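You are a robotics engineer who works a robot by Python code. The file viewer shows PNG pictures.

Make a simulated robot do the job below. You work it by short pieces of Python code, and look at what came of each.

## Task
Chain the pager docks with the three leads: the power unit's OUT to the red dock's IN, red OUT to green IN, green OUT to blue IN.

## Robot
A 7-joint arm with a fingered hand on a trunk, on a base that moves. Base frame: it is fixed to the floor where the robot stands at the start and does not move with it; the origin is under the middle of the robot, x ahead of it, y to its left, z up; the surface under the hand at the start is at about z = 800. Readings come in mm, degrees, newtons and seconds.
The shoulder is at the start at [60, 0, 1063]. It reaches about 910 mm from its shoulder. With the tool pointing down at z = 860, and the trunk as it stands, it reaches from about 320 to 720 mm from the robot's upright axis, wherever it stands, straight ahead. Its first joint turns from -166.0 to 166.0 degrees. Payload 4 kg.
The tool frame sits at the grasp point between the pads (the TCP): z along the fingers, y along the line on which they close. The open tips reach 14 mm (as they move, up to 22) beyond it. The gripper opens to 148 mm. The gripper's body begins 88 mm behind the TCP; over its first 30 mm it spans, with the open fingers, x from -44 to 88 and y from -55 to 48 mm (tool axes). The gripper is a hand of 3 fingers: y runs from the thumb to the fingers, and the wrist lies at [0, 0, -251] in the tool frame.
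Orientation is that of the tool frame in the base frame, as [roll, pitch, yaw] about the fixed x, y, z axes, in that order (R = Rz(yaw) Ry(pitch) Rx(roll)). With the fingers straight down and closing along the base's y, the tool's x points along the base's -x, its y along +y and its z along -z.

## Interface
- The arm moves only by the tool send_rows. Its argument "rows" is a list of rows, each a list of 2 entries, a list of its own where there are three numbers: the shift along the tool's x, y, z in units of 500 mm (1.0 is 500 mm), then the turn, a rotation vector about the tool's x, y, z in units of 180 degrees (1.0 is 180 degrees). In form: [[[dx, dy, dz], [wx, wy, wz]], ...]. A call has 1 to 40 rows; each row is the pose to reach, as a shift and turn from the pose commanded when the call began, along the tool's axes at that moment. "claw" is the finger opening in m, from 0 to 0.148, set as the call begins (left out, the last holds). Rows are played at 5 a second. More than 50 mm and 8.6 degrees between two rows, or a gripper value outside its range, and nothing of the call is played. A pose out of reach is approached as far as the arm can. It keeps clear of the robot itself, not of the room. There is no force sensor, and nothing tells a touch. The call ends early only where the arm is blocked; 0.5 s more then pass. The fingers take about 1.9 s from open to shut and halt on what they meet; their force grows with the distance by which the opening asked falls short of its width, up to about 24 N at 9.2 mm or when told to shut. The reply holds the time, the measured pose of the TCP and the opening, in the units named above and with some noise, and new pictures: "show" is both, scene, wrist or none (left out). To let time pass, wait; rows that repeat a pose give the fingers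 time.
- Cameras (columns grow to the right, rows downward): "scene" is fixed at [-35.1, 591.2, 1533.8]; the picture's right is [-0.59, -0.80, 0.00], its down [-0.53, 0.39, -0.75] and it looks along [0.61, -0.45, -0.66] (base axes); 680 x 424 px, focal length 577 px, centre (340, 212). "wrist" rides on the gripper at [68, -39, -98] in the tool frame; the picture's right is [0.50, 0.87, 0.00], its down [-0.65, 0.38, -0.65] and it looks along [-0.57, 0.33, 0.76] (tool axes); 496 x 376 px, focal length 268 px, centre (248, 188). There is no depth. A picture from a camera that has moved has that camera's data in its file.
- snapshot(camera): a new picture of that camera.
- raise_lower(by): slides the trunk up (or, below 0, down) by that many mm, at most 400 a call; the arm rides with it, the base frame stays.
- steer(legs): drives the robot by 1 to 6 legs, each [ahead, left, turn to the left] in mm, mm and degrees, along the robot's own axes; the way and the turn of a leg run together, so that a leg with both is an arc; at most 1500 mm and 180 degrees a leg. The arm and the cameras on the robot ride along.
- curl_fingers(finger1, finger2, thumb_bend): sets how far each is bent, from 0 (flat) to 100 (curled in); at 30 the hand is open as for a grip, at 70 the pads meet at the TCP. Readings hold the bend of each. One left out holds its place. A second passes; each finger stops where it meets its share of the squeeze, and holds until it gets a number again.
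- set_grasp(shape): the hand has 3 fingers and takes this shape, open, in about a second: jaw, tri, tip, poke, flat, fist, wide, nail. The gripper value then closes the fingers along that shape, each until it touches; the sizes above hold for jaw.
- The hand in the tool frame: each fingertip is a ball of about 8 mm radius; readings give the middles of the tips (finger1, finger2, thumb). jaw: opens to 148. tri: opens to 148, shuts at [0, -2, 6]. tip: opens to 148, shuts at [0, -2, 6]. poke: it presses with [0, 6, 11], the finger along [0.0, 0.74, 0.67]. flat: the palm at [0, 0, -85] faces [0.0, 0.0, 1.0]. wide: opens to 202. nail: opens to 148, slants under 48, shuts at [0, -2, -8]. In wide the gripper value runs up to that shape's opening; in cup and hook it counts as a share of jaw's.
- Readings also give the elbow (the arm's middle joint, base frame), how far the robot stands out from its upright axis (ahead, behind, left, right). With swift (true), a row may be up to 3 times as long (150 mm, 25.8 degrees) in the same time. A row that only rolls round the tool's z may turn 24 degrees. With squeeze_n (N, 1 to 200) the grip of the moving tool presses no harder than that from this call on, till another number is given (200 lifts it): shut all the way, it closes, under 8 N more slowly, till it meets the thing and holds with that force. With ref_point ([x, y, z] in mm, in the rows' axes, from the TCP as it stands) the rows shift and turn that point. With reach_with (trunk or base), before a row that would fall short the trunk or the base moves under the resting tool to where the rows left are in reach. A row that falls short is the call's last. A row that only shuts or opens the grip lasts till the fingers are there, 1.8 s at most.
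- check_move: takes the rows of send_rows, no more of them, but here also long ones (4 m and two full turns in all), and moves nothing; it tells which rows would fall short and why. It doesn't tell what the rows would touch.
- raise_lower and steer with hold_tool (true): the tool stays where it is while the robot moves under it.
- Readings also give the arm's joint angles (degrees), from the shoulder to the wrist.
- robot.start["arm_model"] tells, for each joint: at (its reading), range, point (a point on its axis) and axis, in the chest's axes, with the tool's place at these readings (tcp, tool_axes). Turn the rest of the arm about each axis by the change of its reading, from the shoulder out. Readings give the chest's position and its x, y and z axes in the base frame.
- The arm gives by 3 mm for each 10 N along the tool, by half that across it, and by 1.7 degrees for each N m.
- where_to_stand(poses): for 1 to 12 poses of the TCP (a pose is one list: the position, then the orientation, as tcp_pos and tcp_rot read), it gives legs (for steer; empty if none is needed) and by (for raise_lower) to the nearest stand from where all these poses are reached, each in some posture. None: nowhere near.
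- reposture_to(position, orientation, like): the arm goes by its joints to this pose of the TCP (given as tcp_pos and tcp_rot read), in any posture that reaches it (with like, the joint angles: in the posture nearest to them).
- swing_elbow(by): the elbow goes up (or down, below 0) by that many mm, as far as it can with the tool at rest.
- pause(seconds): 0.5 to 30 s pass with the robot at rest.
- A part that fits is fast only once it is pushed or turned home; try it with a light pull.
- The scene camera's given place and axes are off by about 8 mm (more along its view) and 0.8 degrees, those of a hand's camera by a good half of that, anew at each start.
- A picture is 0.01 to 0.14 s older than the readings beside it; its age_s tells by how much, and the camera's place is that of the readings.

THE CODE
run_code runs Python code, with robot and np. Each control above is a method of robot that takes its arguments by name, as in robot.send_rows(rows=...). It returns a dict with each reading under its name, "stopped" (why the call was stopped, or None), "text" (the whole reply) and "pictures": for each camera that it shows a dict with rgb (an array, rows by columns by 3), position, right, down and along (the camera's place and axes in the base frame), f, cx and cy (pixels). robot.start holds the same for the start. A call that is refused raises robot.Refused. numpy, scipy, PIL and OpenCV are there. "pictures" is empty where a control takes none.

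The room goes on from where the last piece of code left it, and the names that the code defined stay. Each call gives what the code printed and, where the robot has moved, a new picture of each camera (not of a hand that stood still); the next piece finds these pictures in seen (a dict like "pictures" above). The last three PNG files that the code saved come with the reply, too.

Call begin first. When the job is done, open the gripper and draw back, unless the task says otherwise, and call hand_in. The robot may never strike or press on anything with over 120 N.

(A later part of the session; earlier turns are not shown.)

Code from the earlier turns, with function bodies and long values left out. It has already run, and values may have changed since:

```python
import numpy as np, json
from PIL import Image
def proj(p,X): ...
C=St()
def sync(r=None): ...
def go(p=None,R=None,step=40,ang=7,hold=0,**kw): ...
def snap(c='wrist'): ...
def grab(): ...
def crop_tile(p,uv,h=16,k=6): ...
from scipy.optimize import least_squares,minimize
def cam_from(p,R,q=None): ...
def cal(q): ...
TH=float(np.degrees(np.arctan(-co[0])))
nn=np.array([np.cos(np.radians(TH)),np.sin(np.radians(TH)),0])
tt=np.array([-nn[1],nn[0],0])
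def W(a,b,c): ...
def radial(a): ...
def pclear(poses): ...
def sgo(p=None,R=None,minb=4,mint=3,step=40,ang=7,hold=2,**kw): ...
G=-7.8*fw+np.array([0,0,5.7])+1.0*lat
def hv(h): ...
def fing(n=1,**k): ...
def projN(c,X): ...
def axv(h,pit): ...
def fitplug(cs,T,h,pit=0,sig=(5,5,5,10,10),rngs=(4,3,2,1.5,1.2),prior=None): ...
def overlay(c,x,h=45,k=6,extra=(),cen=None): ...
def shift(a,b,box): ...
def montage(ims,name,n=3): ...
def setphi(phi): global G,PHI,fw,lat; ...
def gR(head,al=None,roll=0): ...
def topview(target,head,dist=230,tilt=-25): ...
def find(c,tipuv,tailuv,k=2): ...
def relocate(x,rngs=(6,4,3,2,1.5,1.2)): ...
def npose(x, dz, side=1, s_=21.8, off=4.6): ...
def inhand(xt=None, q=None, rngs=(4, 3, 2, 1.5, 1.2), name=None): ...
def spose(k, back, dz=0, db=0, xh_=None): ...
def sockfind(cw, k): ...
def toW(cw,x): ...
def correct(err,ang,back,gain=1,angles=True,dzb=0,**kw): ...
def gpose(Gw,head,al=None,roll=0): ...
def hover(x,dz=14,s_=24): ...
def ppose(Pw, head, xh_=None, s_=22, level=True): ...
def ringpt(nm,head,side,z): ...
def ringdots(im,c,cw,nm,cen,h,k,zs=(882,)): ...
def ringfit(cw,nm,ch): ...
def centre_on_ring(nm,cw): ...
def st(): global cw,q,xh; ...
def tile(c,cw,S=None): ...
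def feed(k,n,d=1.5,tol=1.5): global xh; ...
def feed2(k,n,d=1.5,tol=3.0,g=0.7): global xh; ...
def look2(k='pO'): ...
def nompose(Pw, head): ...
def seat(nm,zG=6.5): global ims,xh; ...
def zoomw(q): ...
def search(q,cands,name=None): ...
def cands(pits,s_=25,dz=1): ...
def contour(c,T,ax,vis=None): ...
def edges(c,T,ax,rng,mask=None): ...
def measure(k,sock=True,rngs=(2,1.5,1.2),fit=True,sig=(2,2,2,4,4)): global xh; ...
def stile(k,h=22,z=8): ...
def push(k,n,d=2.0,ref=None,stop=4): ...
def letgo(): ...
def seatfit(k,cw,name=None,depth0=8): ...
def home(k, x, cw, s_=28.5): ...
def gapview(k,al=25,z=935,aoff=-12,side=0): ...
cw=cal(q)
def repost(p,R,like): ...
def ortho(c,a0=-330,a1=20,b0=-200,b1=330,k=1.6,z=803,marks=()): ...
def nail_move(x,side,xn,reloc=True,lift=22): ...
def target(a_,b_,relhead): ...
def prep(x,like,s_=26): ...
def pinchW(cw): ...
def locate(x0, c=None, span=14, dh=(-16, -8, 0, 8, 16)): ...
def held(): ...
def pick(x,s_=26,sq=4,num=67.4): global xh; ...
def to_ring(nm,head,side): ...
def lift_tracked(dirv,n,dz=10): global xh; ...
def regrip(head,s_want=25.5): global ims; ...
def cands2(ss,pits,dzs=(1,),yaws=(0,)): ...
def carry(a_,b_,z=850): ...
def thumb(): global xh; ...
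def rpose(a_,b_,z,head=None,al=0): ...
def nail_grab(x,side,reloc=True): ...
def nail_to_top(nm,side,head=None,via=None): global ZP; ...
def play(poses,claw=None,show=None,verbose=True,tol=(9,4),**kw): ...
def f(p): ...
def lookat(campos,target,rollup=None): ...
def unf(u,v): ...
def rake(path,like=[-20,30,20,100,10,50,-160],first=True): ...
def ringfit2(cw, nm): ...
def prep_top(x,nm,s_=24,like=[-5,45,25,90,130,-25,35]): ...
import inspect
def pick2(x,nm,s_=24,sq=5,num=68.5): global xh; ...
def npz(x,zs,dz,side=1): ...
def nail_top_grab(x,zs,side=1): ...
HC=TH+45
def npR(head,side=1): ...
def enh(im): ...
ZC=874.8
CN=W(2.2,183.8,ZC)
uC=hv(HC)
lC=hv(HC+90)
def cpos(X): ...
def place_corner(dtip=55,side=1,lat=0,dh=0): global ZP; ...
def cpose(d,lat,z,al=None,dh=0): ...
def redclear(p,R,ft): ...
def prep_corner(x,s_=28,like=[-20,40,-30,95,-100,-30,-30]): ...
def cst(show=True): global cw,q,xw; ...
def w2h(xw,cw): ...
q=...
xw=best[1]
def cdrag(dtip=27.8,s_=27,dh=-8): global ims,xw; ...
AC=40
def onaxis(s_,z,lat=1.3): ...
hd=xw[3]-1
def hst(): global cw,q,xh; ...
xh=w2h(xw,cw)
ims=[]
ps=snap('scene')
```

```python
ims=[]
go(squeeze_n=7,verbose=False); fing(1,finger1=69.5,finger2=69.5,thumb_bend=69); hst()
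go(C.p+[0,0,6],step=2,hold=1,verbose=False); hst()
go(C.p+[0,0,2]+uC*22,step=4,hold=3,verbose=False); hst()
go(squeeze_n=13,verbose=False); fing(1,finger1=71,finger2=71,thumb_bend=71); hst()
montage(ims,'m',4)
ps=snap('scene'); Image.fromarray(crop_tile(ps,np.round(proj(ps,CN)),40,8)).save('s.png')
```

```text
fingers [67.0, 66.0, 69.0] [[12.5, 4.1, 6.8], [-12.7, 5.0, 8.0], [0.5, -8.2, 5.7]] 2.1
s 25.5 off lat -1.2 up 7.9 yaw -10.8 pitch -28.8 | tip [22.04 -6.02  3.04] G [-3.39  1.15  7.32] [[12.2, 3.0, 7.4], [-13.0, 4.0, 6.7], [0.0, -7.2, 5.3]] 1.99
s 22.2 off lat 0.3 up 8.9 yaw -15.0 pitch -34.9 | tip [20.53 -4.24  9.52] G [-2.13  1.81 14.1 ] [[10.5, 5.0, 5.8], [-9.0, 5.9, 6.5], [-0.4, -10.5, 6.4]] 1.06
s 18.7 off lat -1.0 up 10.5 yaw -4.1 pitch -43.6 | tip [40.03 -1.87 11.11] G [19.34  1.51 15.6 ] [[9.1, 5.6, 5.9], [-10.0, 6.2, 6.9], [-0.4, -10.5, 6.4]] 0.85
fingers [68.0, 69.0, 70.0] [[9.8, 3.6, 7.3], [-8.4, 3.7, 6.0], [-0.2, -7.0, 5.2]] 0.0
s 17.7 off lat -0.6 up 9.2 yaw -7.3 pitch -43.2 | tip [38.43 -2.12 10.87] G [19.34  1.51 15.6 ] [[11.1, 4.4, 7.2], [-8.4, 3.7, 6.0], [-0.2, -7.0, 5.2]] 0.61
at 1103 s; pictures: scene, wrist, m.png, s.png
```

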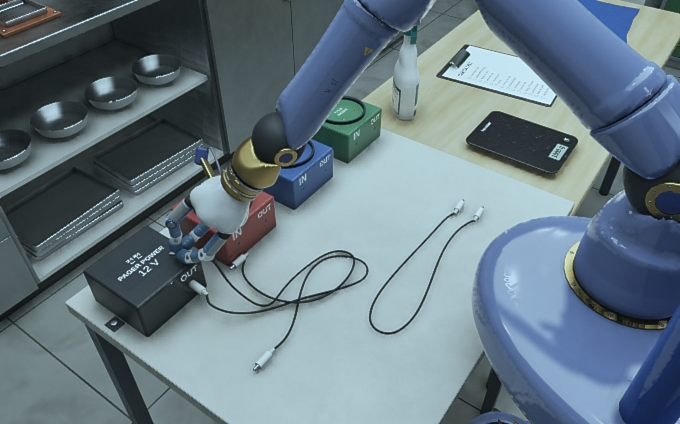

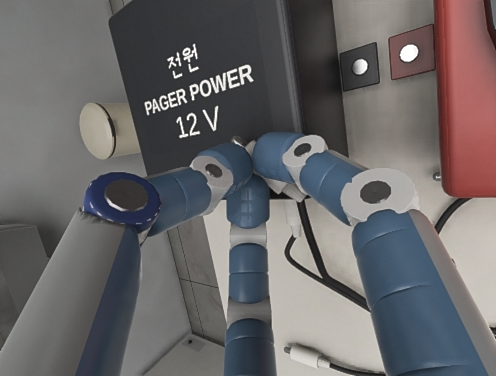

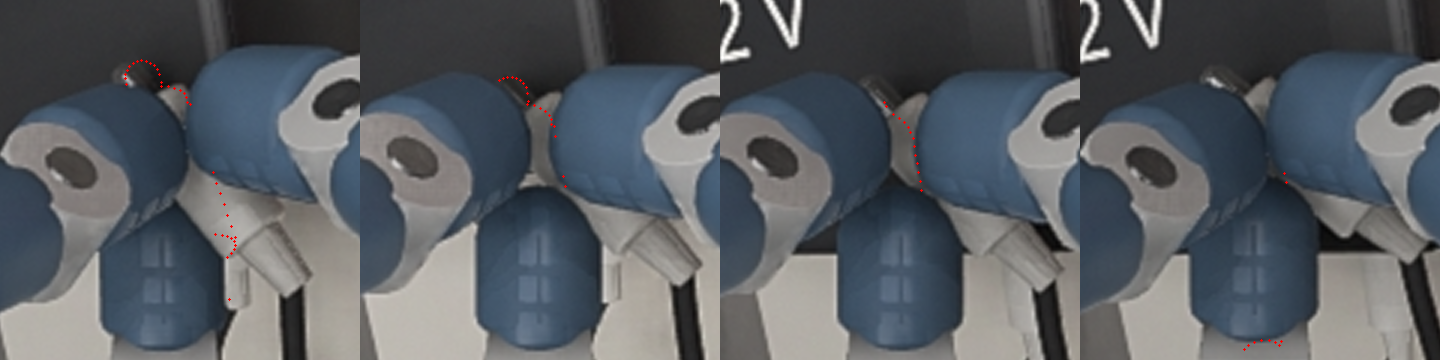

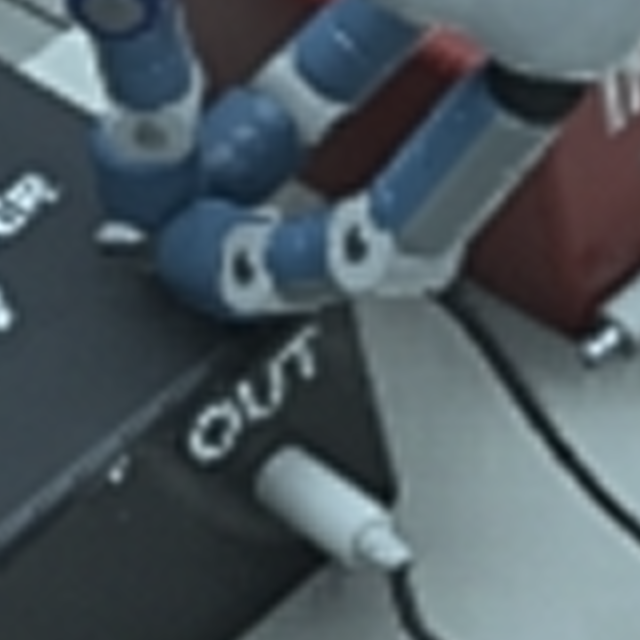

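```python
def cfind(ds,ls,hs=(-6,),c=None):
    global xw
    c=c or cal(grab()); best=None
    for d_ in ds:
        for l_ in ls:
            for h_ in hs:
                x0=np.array([*(CN+uC*d_+lC*l_+[0,0,6]),HC+h_,0]); y,e=fitplug([c],x0[:3],x0[3],0,sig=(4,4,.1,10,.1),rngs=(4,3,2,1.5,1.2))
                tgt,n2,w,vis,L=edges(c,y[:3],axv(*y[3:]),1.2); res=((projN(c,contour(c,y[:3],axv(*y[3:]),vis)[0])-tgt)*n2).sum(1); sc=(w*np.exp(-res**2/0.5)*((L=='rear')*2+1)).sum()
                if best is None or sc>best[0]: best=(sc,y)
    xw=best[1]; print('score',round(best[0]),cpos(xw[:3]),xw[3]-HC); return c
fing(1,finger1=65,finger2=65,thumb_bend=64); go(C.p+[0,0,8],step=3,verbose=False,squeeze_n=200); fing(2,finger1=60,finger2=60,thumb_bend=50)
c=cfind((42,46,50,54),(-6,-1,4),(-6,4))
Image.fromarray(overlay(c,xw,h=70,k=5,extra=[CN,CN+nn*20,CN+tt*20])).save('m.png')
```

```text
fingers [65.0, 66.0, 64.0] [[15.0, 8.1, 5.7], [-14.4, 8.0, 5.7], [0.2, -19.0, 6.4]] 15.4
fingers [60.0, 60.0, 50.0] [[22.5, 13.8, 6.1], [-21.6, 13.2, 6.0], [0.3, -45.1, 5.6]] 46.6
score 103 [45.46 -5.93  6.  ] -18.034401082911252
at 1107 s; pictures: scene, wrist, m.png
```

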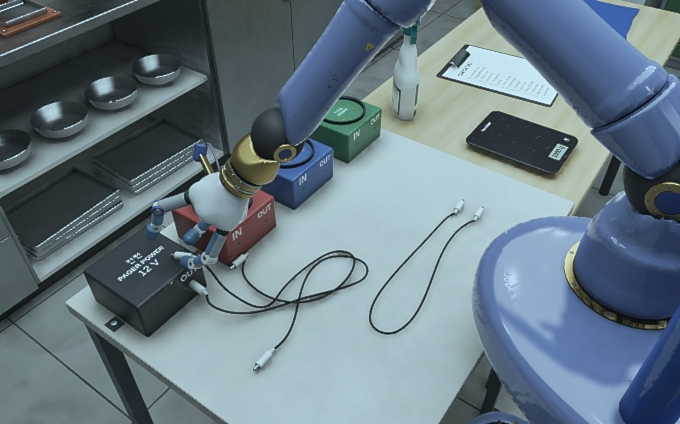

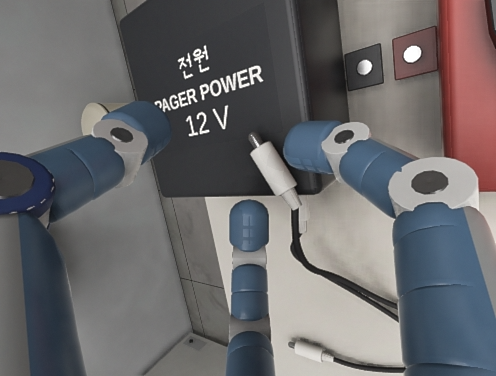

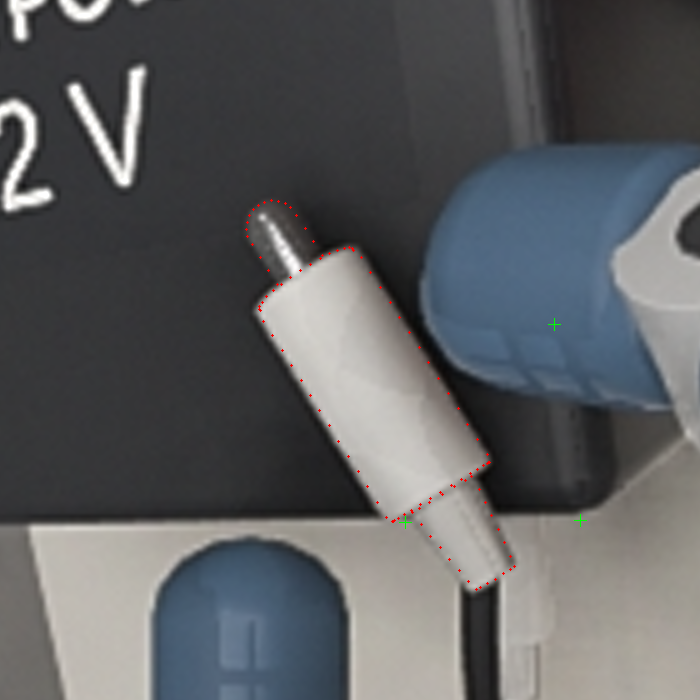

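```python
def cdrag(dtip=28.0,s_=27,al=44):
    global xw,ims
    ims=[]; hd=HC+np.clip(xw[3]-HC,-10,6)
    fing(2,finger1=63.3,finger2=63.3,thumb_bend=57)
    Gw=xw[:3]-hv(xw[3])*s_+hv(xw[3]+90)*0.4; Gw[2]=ZC
    go(*gpose(Gw+[0,0,15],hd,al),step=4,hold=1,verbose=False); s1,off=cst()
    Gw=Gw-hv(xw[3]+90)*np.clip(off@hv(xw[3]+90)-1.6,-1.5,1.5)*.7
    fing(1,finger1=64.6,finger2=64.6)
    go(*gpose(Gw+[0,0,9.8],hd,al),step=2,hold=1,verbose=False,squeeze_n=4)
    fing(1,finger1=66,finger2=66); fing(1,finger1=67.8,finger2=67.8); s1,off=cst()
    for it in range(5):
        T=cpos(xw[:3]); k_=np.tan(np.radians(xw[3]-HC)); dd=dtip-T[0]
        if abs(dd)<0.8: break
        lat0=T[1]-k_*dtip
        f_=min(1,9/abs(dd)); mv=(uC*dd-lC*lat0)*f_
        hd2=hd+np.clip(HC-4-hd,-3,3); Gc=C.p+C.R@G
        go(*gpose(Gc+mv,hd2,al),step=2,hold=1,verbose=False); xw[:3]+=mv*.9; hd=hd2; cst()
    print('cmd G',cpos(C.p+C.R@G))
cdrag(); fing(1,thumb_bend=62); fing(1,thumb_bend=64); fing(1,finger1=64.5,finger2=64.5); cst()
montage(ims,'m',4)
```

```text
fingers [63.0, 63.0, 56.0] [[17.9, 10.0, 6.1], [-19.2, 11.1, 6.3], [-0.2, -34.2, 6.2]] 33.2
tip [45.97 -4.35  6.3 ] dh,pit [-17.57  -0.95] | G [20.3   4.67 15.72] s 27.3 G-axis lat,z [0.86 8.96] | [[17.9, 10.0, 6.1], [-19.2, 11.1, 6.3], [-0.2, -34.2, 6.2]] 1.01
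fingers [64.0, 64.0, 56.0] [[16.9, 9.9, 5.9], [-16.7, 9.8, 6.2], [-0.2, -34.2, 6.2]] 31.5
fingers [66.0, 66.0, 56.0] [[13.4, 7.8, 6.5], [-14.4, 7.9, 6.1], [-0.2, -34.2, 6.2]] 28.5
fingers [67.0, 66.0, 56.0] [[11.3, 6.8, 6.6], [-12.2, 7.0, 7.5], [-0.2, -34.2, 6.2]] 27.4
tip [46.49 -4.52  5.89] dh,pit [-16.57  -0.07] | G [20.18  4.49  9.89] s 27.8 G-axis lat,z [1.13 3.97] | [[11.3, 6.8, 6.6], [-13.0, 7.2, 6.2], [-0.2, -34.2, 6.2]] 1.11
tip [38.62 -5.1   5.98] dh,pit [-12.4   -0.74] | G [11.9   2.48  9.85] s 27.8 G-axis lat,z [1.66 3.52] | [[11.3, 6.8, 6.6], [-12.5, 6.5, 6.3], [-0.2, -34.2, 6.2]] 0.9
tip [30.33 -5.4   5.91] dh,pit [-11.39   0.72] | G [2.38 0.49 9.68] s 28.5 G-axis lat,z [0.25 4.12] | [[11.3, 6.1, 6.2], [-12.4, 7.0, 5.8], [-0.2, -34.2, 6.2]] 1.13
tip [27.85 -5.05  6.31] dh,pit [-8.54 -0.22] | G [ 0.46  0.6  10.02] s 27.9 G-axis lat,z [1.53 3.6 ] | [[12.5, 6.8, 5.5], [-12.0, 7.2, 5.4], [-0.2, -34.2, 6.2]] 0.62
cmd G [-0.26  0.31  9.8 ]
fingers [66.0, 67.0, 60.0] [[12.5, 6.8, 5.5], [-12.0, 7.2, 5.4], [-0.4, -28.5, 6.8]] 22.7
fingers [67.0, 66.0, 64.0] [[12.0, 6.1, 6.1], [-13.4, 6.9, 5.3], [0.1, -20.6, 6.1]] 14.9
fingers [65.0, 64.0, 64.0] [[14.8, 9.0, 5.7], [-16.2, 8.6, 6.1], [-0.2, -18.3, 6.1]] 17.0
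tip [27.56 -8.47  5.96] dh,pit [-16.2    0.56] | G [0.59 0.68 9.72] s 28.4 G-axis lat,z [1.26 4.03] | [[16.3, 8.8, 6.0], [-16.2, 8.6, 6.1], [-0.2, -18.3, 6.1]] 0.86
at 1122 s; pictures: scene, wrist, m.png
```

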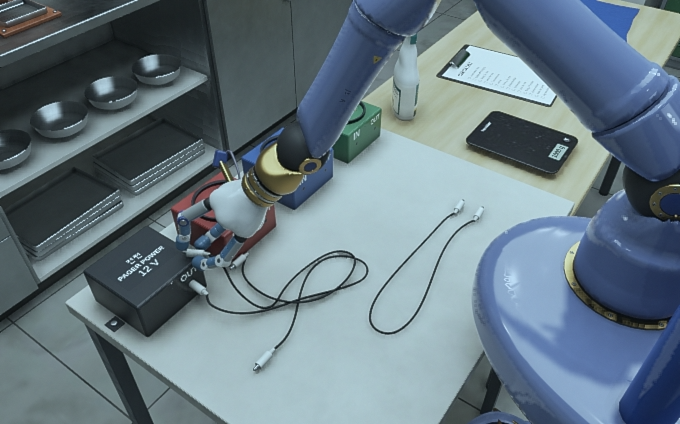

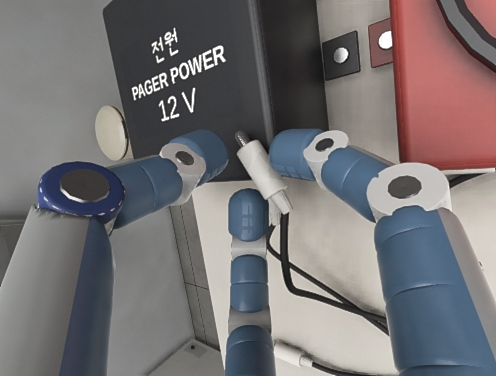

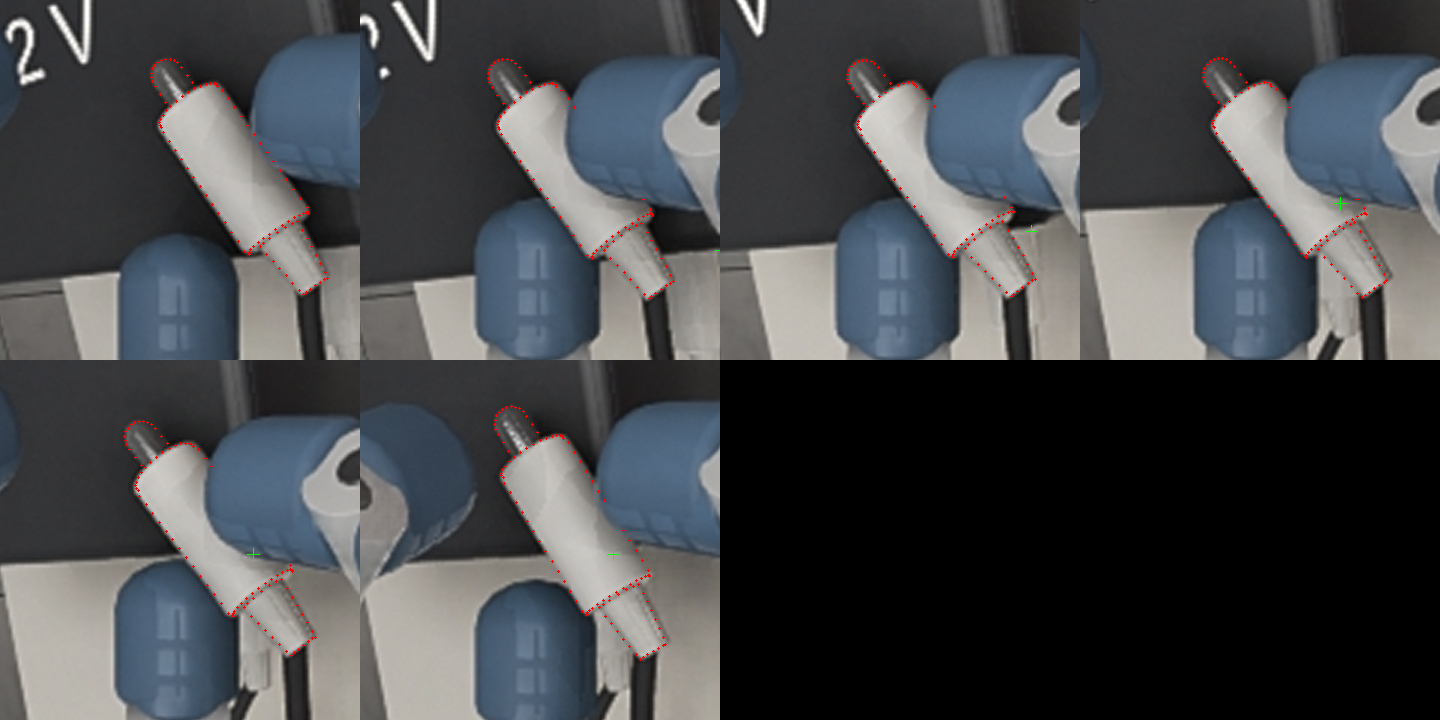

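```python
def cgroove():
    global ims,xh
    ims=[]; al=40
    fing(1,finger1=63.3,finger2=63.3,thumb_bend=62)
    hd=HC+np.clip(xw[3]-HC,-13,10); s_=max(cpos(xw[:3])[0]/np.cos(np.radians(xw[3]-HC))+2.2,29)
    print('s',s_,redclear(*gpose(onaxis(s_,0.5,.4),hd,al),C.last['fingertips']))
    go(*gpose(onaxis(s_,8,.4),hd,al),step=2,ang=2,verbose=False)
    go(*gpose(onaxis(s_,0.5,.4),hd,al),step=2,ang=2,hold=1,verbose=False,squeeze_n=4); cst(); xh=w2h(xw,cw)
    for b in (65.5,66.7,67.7): fing(1,finger1=b,finger2=b)
    hst()
    go(C.p+[0,0,2.5],step=1,hold=1,verbose=False); fing(1,finger1=68,finger2=68); xh[4]-=9; hst()
    go(C.p+[0,0,2.5],step=1,hold=1,verbose=False,squeeze_n=3); xh[2]-=2.5; xh[4]-=6
    fing(1,thumb_bend=64.5); fing(1,thumb_bend=65.7); xh[4]-=4; hst()
cgroove()
montage(ims,'m',4)
ps=snap('scene'); Image.fromarray(crop_tile(ps,np.round(proj(ps,CN)),40,8)).save('s.png')
```

```text
fingers [63.0, 63.0, 62.0] [[17.7, 10.4, 5.5], [-18.2, 10.4, 7.0], [-0.1, -23.5, 5.6]] 22.6
s 30.899372795221346 (np.float64(-1.6), 'f30')
tip [27.64 -8.03  6.16] dh,pit [-16.04  -0.35] | G [-0.83  1.09  1.  ] s 29.9 G-axis lat,z [ 0.9  -5.35] | [[17.7, 10.4, 5.5], [-17.8, 11.0, 6.8], [-0.1, -23.5, 5.6]] 0.69
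fingers [65.0, 65.0, 62.0] [[15.2, 9.3, 5.8], [-15.4, 8.9, 7.3], [-0.1, -23.5, 5.6]] 20.2
fingers [66.0, 65.0, 62.0] [[13.6, 7.9, 6.0], [-13.9, 8.0, 5.8], [-0.1, -23.5, 5.6]] 18.6
fingers [67.0, 65.0, 62.0] [[11.2, 7.8, 6.4], [-13.5, 7.6, 6.7], [-0.1, -23.5, 5.6]] 16.8
s 30.8 off lat -0.1 up 6.1 yaw -5.2 pitch -4.1 | tip [26.41 -8.02  6.04] G [-3.01  1.7   0.98] [[11.2, 7.8, 6.4], [-13.5, 7.6, 6.7], [-0.1, -23.5, 5.6]] 0.76
fingers [69.0, 66.0, 62.0] [[9.1, 6.5, 5.6], [-12.0, 7.9, 7.3], [-0.1, -23.5, 5.6]] 14.8
s 31.6 off lat 0.4 up 6.7 yaw -4.6 pitch -14.1 | tip [28.45 -7.16  4.11] G [-2.55  2.05  4.02] [[10.3, 6.4, 6.5], [-12.0, 7.9, 7.3], [-0.1, -23.5, 5.6]] 0.74
fingers [68.0, 66.0, 64.0] [[9.3, 5.5, 5.8], [-12.0, 8.6, 6.7], [0.4, -19.1, 6.1]] 12.7
fingers [68.0, 66.0, 65.0] [[9.3, 5.5, 5.8], [-12.0, 8.6, 6.7], [0.1, -17.6, 6.1]] 10.6
s 30.9 off lat 0.6 up 6.7 yaw -1.7 pitch -18.9 | tip [28.84 -4.98  2.61] G [-1.89  2.32  5.04] [[9.3, 5.5, 5.8], [-12.0, 8.6, 6.7], [0.1, -17.6, 6.1]] 0.77
at 1135 s; pictures: scene, wrist, m.png, s.png
```

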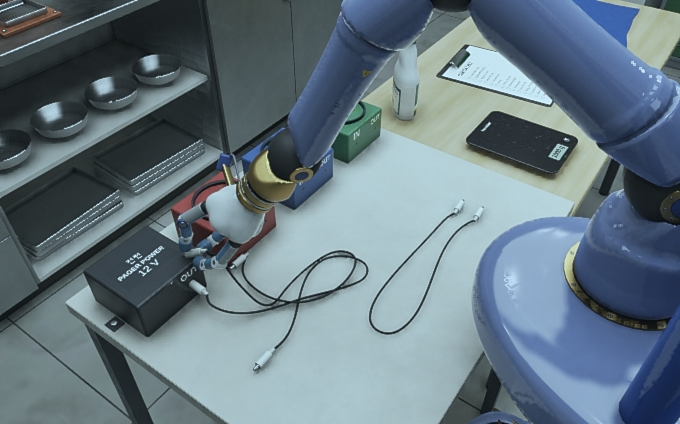

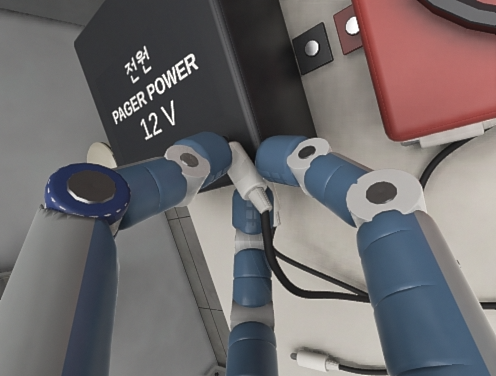

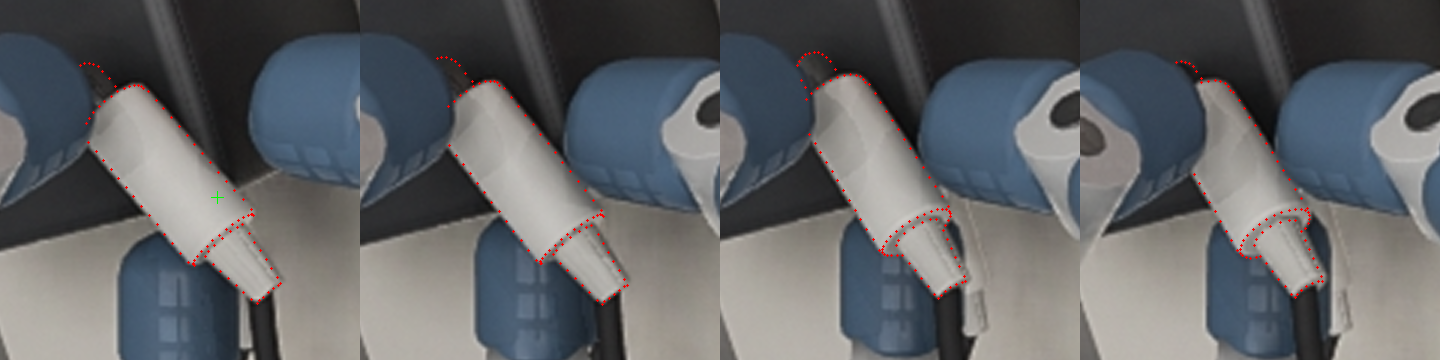

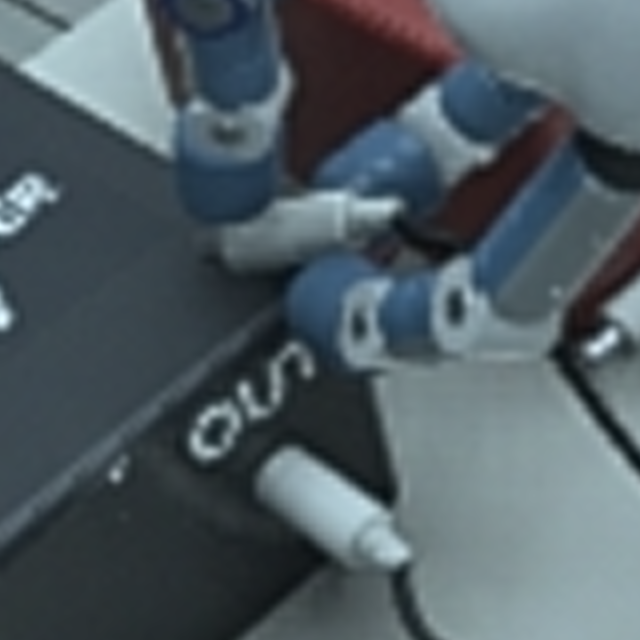

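```python
ims=[]
go(C.p+[0,0,3],step=1,hold=1,verbose=False,squeeze_n=3); fing(1,finger1=68,finger2=68); xh[2]-=1; xh[4]-=3; hst()
fing(1,thumb_bend=66.7); hst()
go(C.p+[0,0,4],step=1,hold=1,verbose=False); hst()
go(C.p+[0,0,4]+uC*2,step=1.5,hold=1,verbose=False); hst()
montage(ims,'m',4)
ps=snap('scene'); Image.fromarray(crop_tile(ps,np.round(proj(ps,CN)),40,8)).save('s.png')
```

```text
fingers [68.0, 68.0, 65.0] [[9.7, 5.4, 6.6], [-10.2, 5.9, 5.8], [0.4, -17.1, 5.3]] 10.3
s 28.3 off lat -2.2 up 11.2 yaw 1.3 pitch -29.7 | tip [26.94 -6.99  6.26] G [-2.27  1.38  9.42] [[10.1, 5.0, 6.4], [-10.2, 5.3, 5.9], [0.4, -17.8, 4.8]] 0.72
fingers [68.0, 68.0, 66.0] [[10.6, 6.4, 5.5], [-10.2, 5.3, 5.9], [-1.0, -17.6, 6.5]] 10.9
s 26.0 off lat -4.4 up 12.7 yaw 10.2 pitch -35.6 | tip [25.8  -5.64  5.5 ] G [-2.26  1.42  9.57] [[10.6, 6.4, 5.5], [-10.2, 5.3, 5.9], [-1.0, -17.6, 6.5]] 0.97
s 24.8 off lat -4.3 up 12.5 yaw 10.2 pitch -39.8 | tip [24.8  -5.45  7.08] G [-1.84  1.62 12.72] [[10.6, 6.4, 5.5], [-10.2, 5.3, 5.9], [-1.0, -17.6, 6.5]] 1.41
s 24.9 off lat -4.2 up 12.4 yaw 10.3 pitch -40.0 | tip [27.22 -4.59 10.76] G [ 0.63  2.31 16.63] [[10.6, 6.4, 5.5], [-10.2, 5.3, 5.9], [-1.0, -17.6, 6.5]] 1.13
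at 1142 s; pictures: scene, wrist, m.png, s.png
```

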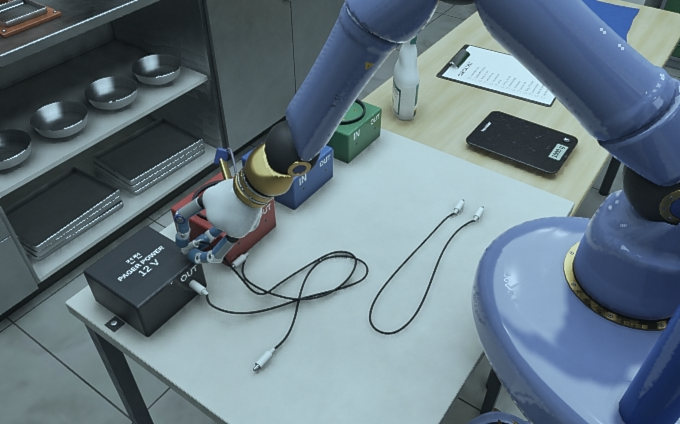

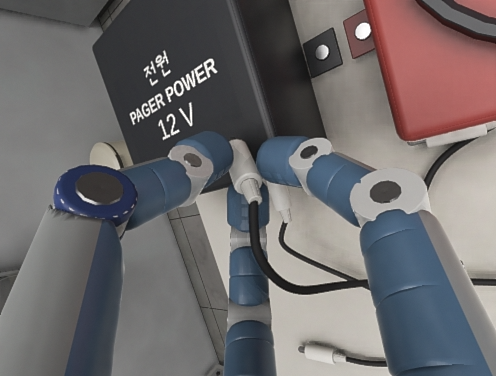

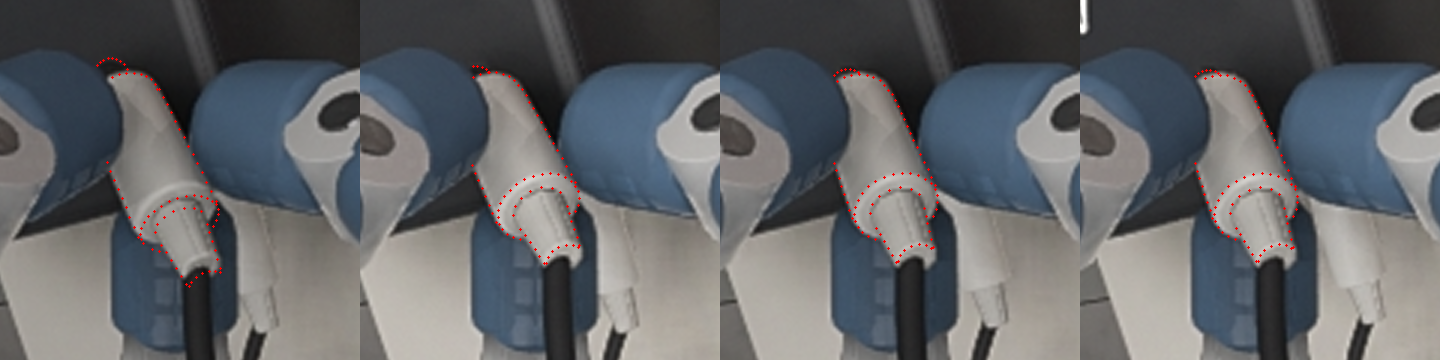

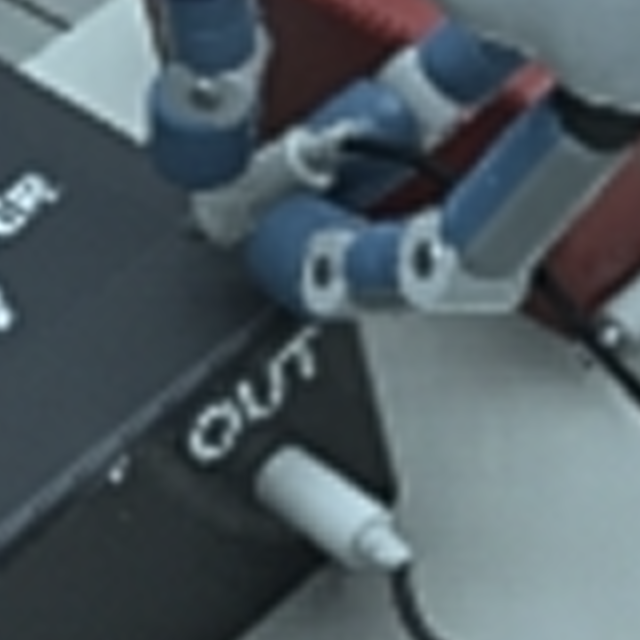

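```python
ims=[]
go(C.p+uC*22,step=4,hold=1,verbose=False)
def hs():
    global xh,q,cw
    q=grab(); cw=cal(q); xh,c=search(q,cands2((25,29),(-22,-32,-42),(5,9),(0,8))); ims.append(overlay(c,xh,h=60,k=3,cen=(250,175))); print(q['r']['fingertips'])
hs()
r=go(claw=0.0,squeeze_n=5,hold=4,verbose=False); hs()
montage(ims,'m',2)
ps=snap('scene'); Image.fromarray(crop_tile(ps,np.round(proj(ps,CN)),40,8)).save('s.png')
```

```text
score 49.6 [ 26.26  -0.87 -10.7 ] [-13.15 -32.13]
[[10.6, 6.4, 5.5], [-10.2, 5.3, 5.9], [-1.0, -17.6, 6.5]]
score 41.0 [ 26.24  -1.73 -12.  ] [-16.18 -32.45]
[[10.5, 6.0, 4.6], [-8.1, 4.9, 5.2], [-0.4, -14.6, 5.8]]
at 1149 s; pictures: scene, wrist, m.png, s.png
```

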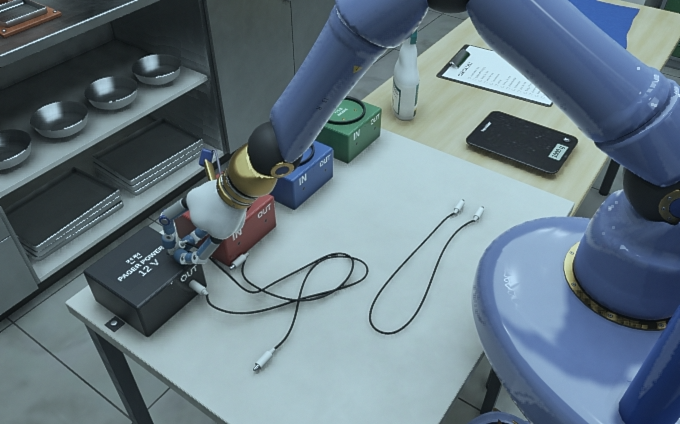

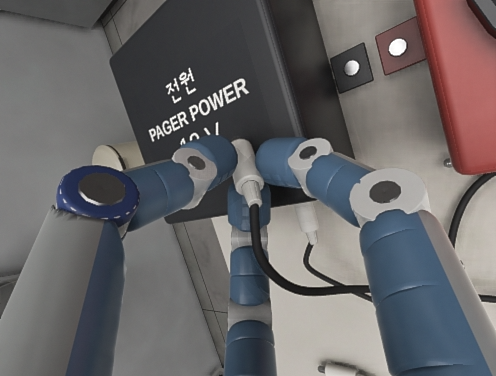

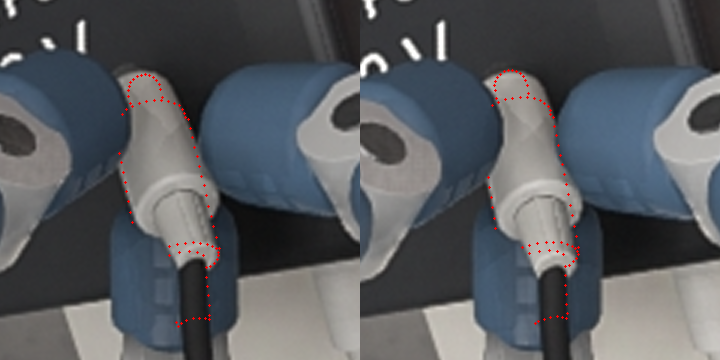

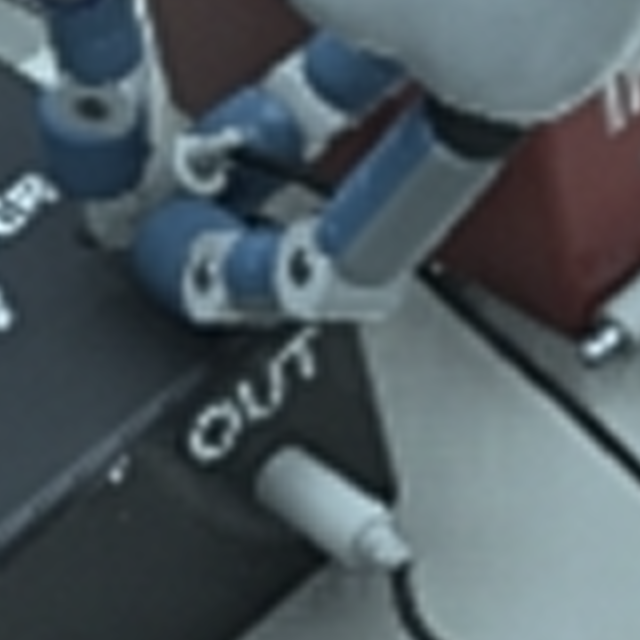

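```python
ims=[]
def cands3(ss=(25,29),pits=(-28,-36,-44,-52),yaws=(-8,0,8),ups=(9,)):
    out=[]
    for s_ in ss:
        for p_ in pits:
            for y_ in yaws:
                for u in ups:
                    ax=axv(y_,p_); up=axv(0,p_+90); out.append(np.array([*(gR(0)@G+up*u+[0,-1,0]+ax*s_),y_,p_]))
    return out
def hs(**k):
    global xh,q,cw
    q=grab(); cw=cal(q); xh,c=search(q,cands3(**k)); ax=axv(*xh[3:]); rel_=xh[:3]-gR(0)@G; s_=rel_@ax; off=rel_-ax*s_
    print('s %.1f lat %.1f up %.1f'%(s_,off[1],np.sign(off[2])*np.hypot(off[0],off[2])),q['r']['fingertips']); ims.append(overlay(c,xh,h=45,k=5,cen=(250,175)))
hs()
r=go(claw=0.0,squeeze_n=12,hold=4,verbose=False); hs()
r=go(claw=0.0,squeeze_n=22,hold=4,verbose=False); hs()
montage(ims,'m',3)
ps=snap('scene'); Image.fromarray(crop_tile(ps,np.round(proj(ps,CN)),40,8)).save('s.png')
```

```text
score 90.3 [25.82 -2.43 -8.52] [  6.22 -42.43]
s 24.5 lat -4.4 up 11.2 [[10.5, 6.0, 4.6], [-8.1, 4.9, 5.2], [-0.4, -14.6, 5.8]]
score 90.1 [24.89 -2.49 -9.32] [  5.63 -45.32]
s 23.9 lat -4.1 up 11.2 [[9.0, 5.8, 5.0], [-8.6, 4.5, 5.6], [1.0, -13.4, 7.2]]
score 87.8 [24.17 -2.89 -9.53] [  6.05 -47.52]
s 23.1 lat -4.5 up 11.5 [[8.0, 6.1, 4.5], [-7.1, 4.5, 4.2], [1.0, -13.4, 7.2]]
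at 1152 s; pictures: scene, wrist, m.png, s.png
```

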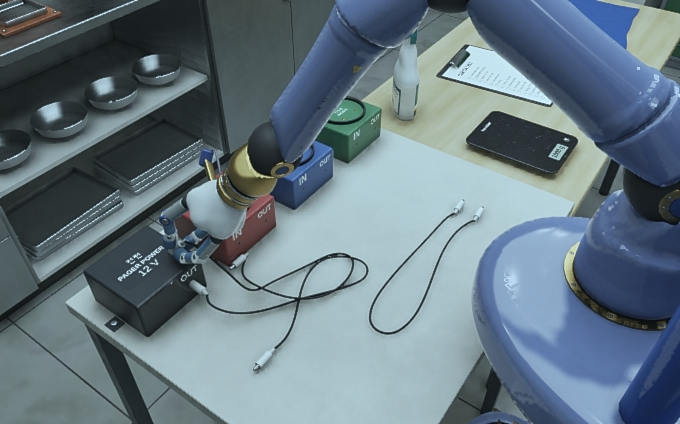

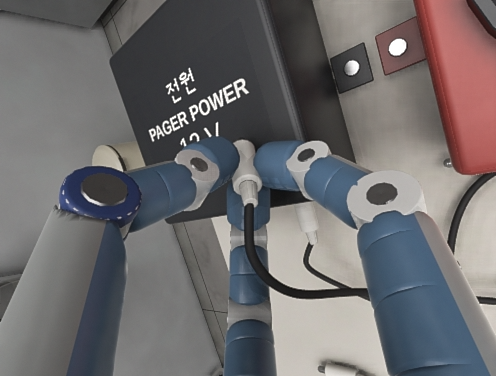

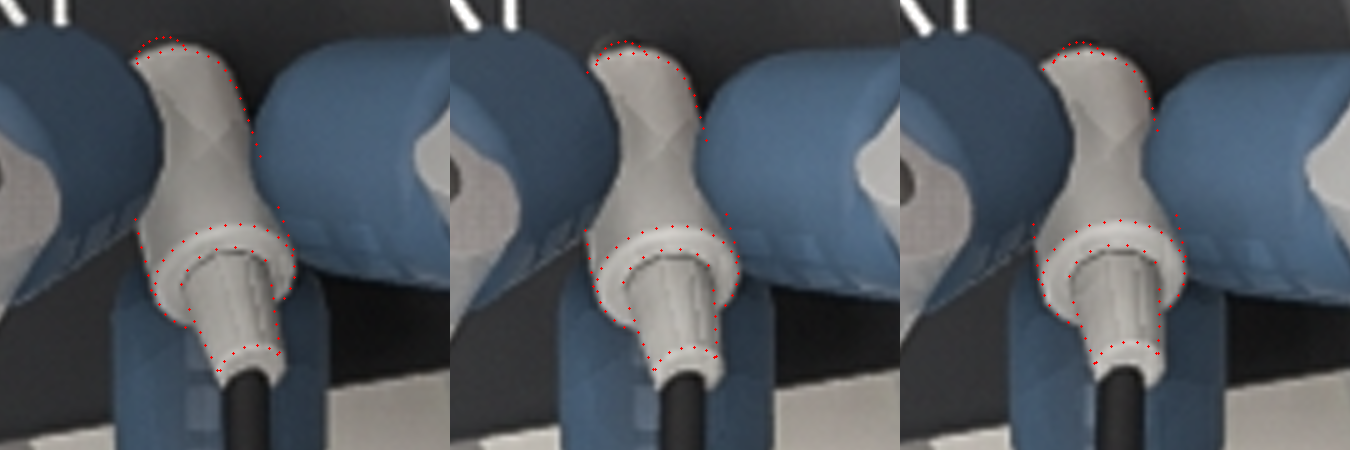

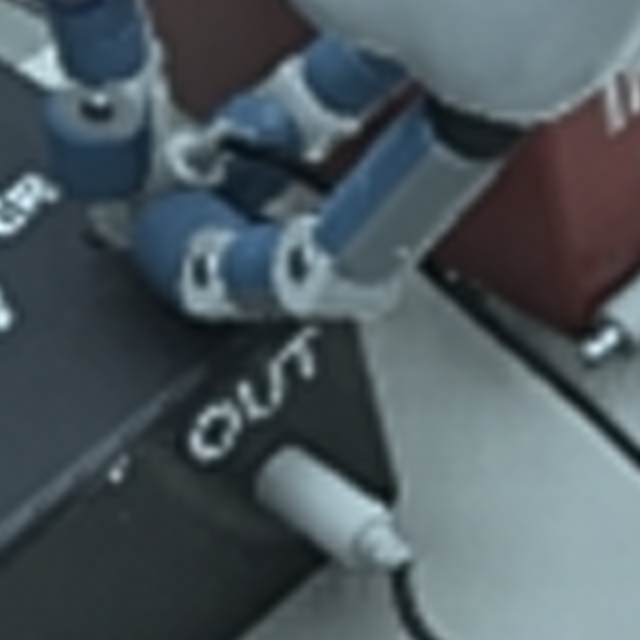

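```python
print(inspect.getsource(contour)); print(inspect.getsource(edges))
def desc(x):
    ax=axv(*x[3:]); rel_=x[:3]-gR(0)@G; s_=rel_@ax; off=rel_-ax*s_
    return s_,off[1],off@axv(0,x[4]+90)
def fit3(q,x0,rngs=(3,2,1.5,1.2),lat=None,sl=0.15):
    c=cam_from(np.zeros(3),gR(0),q); ft=np.array(q['r']['fingertips'])
    if lat is None: lat=-ft[:,0].mean()*0.7-0.5
    x=np.array(x0,float); d=x[:3]-axv(*x[3:])*25-c['position']; d/=np.linalg.norm(d); x[:3]+=d*(lat-desc(x)[1])/d[1]; xp=x.copy()
    for rng in rngs:
        tgt,n2,w,vis,L=edges(c,x[:3],axv(*x[3:]),rng)
        def f(y): return np.concatenate([((projN(c,contour(c,y[:3],axv(*y[3:]),vis)[0])-tgt)*n2).sum(1)*w,(y-xp)/[4,4,4,10,10]])
        r=least_squares(lambda y:np.r_[f(y),[(desc(y)[1]-lat)/sl/3]*9],x,loss='soft_l1',f_scale=0.5); x=r.x
    res=f(x)[:-5]; sc=(w*np.exp(-res**2/0.5)*((L=='rear')*2+1)).sum()
    return x,c,sc
x3,c,sc=fit3(q,xh); print(desc(x3),x3[3:],sc); ims=[overlay(c,x3,h=45,k=6,cen=(250,175))]
go(C.p+[0,0,25],step=10,verbose=False); xh=x3
p,R=gpose(W(-75,235,915),TH,55); r=sgo(p,R,step=15,ang=4); print(r['joint angles'],r['elbow'],r['fingertips'])
q=grab(); x1,c=search(q,[xh]); print(desc(x1)); x3,c,sc=fit3(q,xh); print(desc(x3),x3[3:],sc); ims+=[overlay(c,x1,h=45,k=6,cen=(250,175)),overlay(c,x3,h=45,k=6,cen=(250,175))]; montage(ims,'m',3)
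```

```text
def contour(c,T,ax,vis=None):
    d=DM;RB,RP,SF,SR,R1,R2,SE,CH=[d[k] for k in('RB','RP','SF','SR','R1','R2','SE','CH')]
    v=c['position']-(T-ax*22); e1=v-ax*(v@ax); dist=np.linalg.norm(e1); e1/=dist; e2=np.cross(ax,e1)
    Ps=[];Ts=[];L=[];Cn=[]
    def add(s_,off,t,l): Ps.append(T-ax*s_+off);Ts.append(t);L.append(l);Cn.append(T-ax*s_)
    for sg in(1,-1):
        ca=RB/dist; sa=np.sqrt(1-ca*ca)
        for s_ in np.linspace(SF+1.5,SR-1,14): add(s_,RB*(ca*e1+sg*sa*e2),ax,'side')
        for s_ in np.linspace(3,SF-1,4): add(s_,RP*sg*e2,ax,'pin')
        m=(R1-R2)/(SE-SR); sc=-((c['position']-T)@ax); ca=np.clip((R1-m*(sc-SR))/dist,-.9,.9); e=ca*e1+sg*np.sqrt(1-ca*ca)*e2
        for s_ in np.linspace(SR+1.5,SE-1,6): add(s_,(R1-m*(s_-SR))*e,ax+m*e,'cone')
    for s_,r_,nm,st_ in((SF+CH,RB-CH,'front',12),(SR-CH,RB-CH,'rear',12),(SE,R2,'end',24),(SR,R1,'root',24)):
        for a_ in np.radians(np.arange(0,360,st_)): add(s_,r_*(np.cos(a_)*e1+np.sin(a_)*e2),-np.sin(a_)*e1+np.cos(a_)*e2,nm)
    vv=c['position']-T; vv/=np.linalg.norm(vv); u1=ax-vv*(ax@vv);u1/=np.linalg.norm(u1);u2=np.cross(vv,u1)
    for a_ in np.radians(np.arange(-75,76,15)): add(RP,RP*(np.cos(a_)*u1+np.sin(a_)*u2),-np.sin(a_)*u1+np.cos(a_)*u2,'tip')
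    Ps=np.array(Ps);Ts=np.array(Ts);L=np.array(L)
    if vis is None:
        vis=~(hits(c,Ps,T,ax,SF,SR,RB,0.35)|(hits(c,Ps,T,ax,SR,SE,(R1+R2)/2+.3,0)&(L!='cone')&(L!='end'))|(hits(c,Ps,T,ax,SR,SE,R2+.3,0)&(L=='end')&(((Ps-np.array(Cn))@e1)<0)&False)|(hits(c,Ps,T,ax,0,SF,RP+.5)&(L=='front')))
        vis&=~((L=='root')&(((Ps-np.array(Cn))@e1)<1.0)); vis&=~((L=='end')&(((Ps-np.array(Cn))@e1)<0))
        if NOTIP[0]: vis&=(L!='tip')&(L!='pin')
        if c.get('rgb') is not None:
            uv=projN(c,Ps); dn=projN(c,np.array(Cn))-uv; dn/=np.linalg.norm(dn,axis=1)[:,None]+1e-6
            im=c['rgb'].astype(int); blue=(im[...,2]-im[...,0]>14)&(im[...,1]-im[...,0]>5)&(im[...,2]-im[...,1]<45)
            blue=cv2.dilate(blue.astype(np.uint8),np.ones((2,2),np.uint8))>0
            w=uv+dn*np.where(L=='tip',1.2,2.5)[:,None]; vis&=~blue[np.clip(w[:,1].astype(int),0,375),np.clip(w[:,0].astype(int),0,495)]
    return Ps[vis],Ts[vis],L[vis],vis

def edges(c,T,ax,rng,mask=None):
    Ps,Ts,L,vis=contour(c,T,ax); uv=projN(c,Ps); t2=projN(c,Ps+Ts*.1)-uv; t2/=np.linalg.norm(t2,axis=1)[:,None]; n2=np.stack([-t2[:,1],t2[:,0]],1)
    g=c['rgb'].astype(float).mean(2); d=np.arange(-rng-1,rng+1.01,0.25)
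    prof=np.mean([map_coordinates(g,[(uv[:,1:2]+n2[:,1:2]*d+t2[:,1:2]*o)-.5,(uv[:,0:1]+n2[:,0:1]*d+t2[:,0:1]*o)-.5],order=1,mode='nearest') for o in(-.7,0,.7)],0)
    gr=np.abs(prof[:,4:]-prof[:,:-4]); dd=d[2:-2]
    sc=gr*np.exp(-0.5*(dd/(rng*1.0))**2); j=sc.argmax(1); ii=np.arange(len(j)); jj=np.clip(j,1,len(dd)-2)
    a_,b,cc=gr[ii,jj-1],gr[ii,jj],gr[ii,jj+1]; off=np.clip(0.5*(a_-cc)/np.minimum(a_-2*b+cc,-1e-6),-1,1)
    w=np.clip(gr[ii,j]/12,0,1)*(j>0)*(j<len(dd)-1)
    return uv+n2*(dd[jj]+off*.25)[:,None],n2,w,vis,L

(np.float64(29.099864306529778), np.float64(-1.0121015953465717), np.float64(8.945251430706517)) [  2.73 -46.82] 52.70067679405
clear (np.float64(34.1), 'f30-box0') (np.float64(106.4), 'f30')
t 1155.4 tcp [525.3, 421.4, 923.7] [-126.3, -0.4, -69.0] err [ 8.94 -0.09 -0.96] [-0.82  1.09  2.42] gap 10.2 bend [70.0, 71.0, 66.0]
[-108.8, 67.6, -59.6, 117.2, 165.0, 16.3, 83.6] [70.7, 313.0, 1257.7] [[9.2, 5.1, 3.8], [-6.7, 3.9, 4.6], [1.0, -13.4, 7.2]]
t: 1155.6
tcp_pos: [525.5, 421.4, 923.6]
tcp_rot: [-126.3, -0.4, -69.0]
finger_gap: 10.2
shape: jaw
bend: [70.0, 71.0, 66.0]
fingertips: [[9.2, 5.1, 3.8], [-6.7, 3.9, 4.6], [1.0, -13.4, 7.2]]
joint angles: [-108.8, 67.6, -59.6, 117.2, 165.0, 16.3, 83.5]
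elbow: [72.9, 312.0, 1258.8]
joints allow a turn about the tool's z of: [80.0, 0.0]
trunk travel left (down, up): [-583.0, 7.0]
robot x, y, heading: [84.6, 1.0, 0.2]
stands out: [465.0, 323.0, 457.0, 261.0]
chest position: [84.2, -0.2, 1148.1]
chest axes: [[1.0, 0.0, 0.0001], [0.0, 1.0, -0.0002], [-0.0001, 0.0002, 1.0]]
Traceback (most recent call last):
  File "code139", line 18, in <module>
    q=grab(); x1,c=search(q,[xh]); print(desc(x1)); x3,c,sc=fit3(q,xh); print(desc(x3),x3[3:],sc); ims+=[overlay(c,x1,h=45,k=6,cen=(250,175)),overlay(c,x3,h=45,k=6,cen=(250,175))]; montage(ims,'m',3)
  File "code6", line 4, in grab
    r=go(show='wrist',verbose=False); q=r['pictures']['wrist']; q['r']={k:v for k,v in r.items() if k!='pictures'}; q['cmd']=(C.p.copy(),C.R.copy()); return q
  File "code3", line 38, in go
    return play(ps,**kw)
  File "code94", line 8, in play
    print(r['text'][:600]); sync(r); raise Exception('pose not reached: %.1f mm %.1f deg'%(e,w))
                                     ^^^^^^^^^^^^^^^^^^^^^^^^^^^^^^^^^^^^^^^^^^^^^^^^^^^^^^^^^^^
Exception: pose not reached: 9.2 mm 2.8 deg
at 1156 s; pictures: scene, wrist
```

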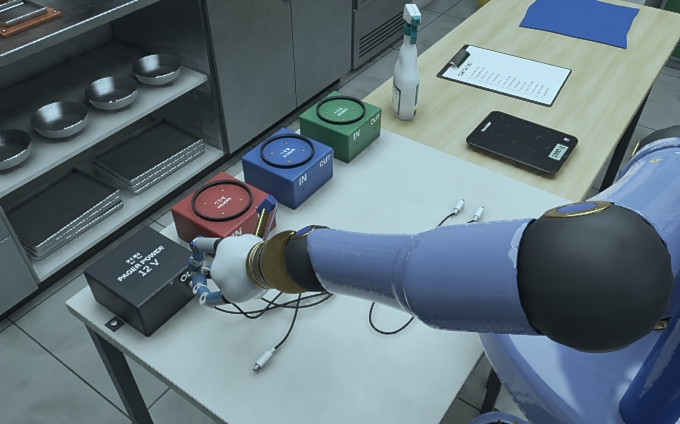

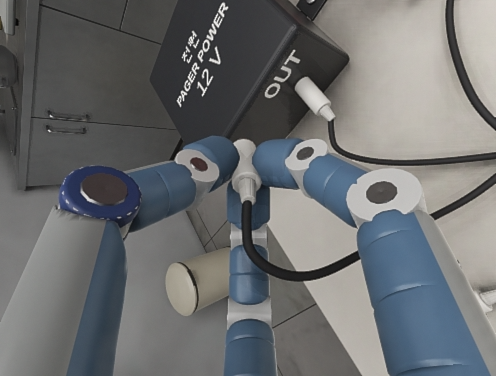

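```python
am=robot.start['arm_model']; print(am)
sync()
r=sgo(*gpose(W(-110,150,985),TH+14,48),step=15,ang=4); print(r['joint angles'],r['elbow'],r['fingertips'])
```

```text
{'at': [-35.93, -18.16, -47.08, 110.94, -13.36, 81.84, -97.8], 'range': [[-164.0, 164.0], [-84.0, 118.0], [-147.0, 147.0], [2.0, 147.0], [-164.0, 164.0], [-115.0, 115.0], [-172.0, 172.0]], 'point': [[60.0, 0.0, -161.7], [60.0, 0.0, 0.2], [34.5, -18.5, 96.1], [9.9, -69.4, 327.8], [115.2, -92.3, 348.3], [331.0, -121.7, 317.2], [331.0, -121.7, 247.2]], 'axis': [[0.0, 0.0, -1.0], [-0.5868, 0.8097, 0.0], [-0.2523, -0.1829, 0.9502], [0.1638, 0.9597, 0.2283], [0.9809, -0.1338, -0.1414], [0.1351, 0.9908, -0.0004], [0.0005, -0.0005, -1.0]], 'slides': [False, False, False, False, False, False, False], 'tcp': [331.1, -121.8, 66.5], 'tool_axes': [[-1.0, -0.0007, -0.0005], [-0.0007, 1.0, -0.0005], [0.0005, -0.0005, -1.0]]}
clear (np.float64(72.6), 'f270-box0') (np.float64(110.5), 'f30')
t 1157.7 tcp [508.9, 329.9, 994.3] [-131.7, 0.0, -57.3] err [-2.38 -0.46 -0.31] [ 0.16 -0.25  0.12] gap 10.3 bend [70.0, 71.0, 66.0]
[-108.1, 49.2, -71.8, 137.1, 140.5, 35.6, 76.9] [94.9, 261.5, 1359.1] [[9.2, 5.1, 3.8], [-6.7, 3.9, 4.6], [1.0, -13.4, 7.2]]
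at 1158 s; pictures: scene, wrist
```

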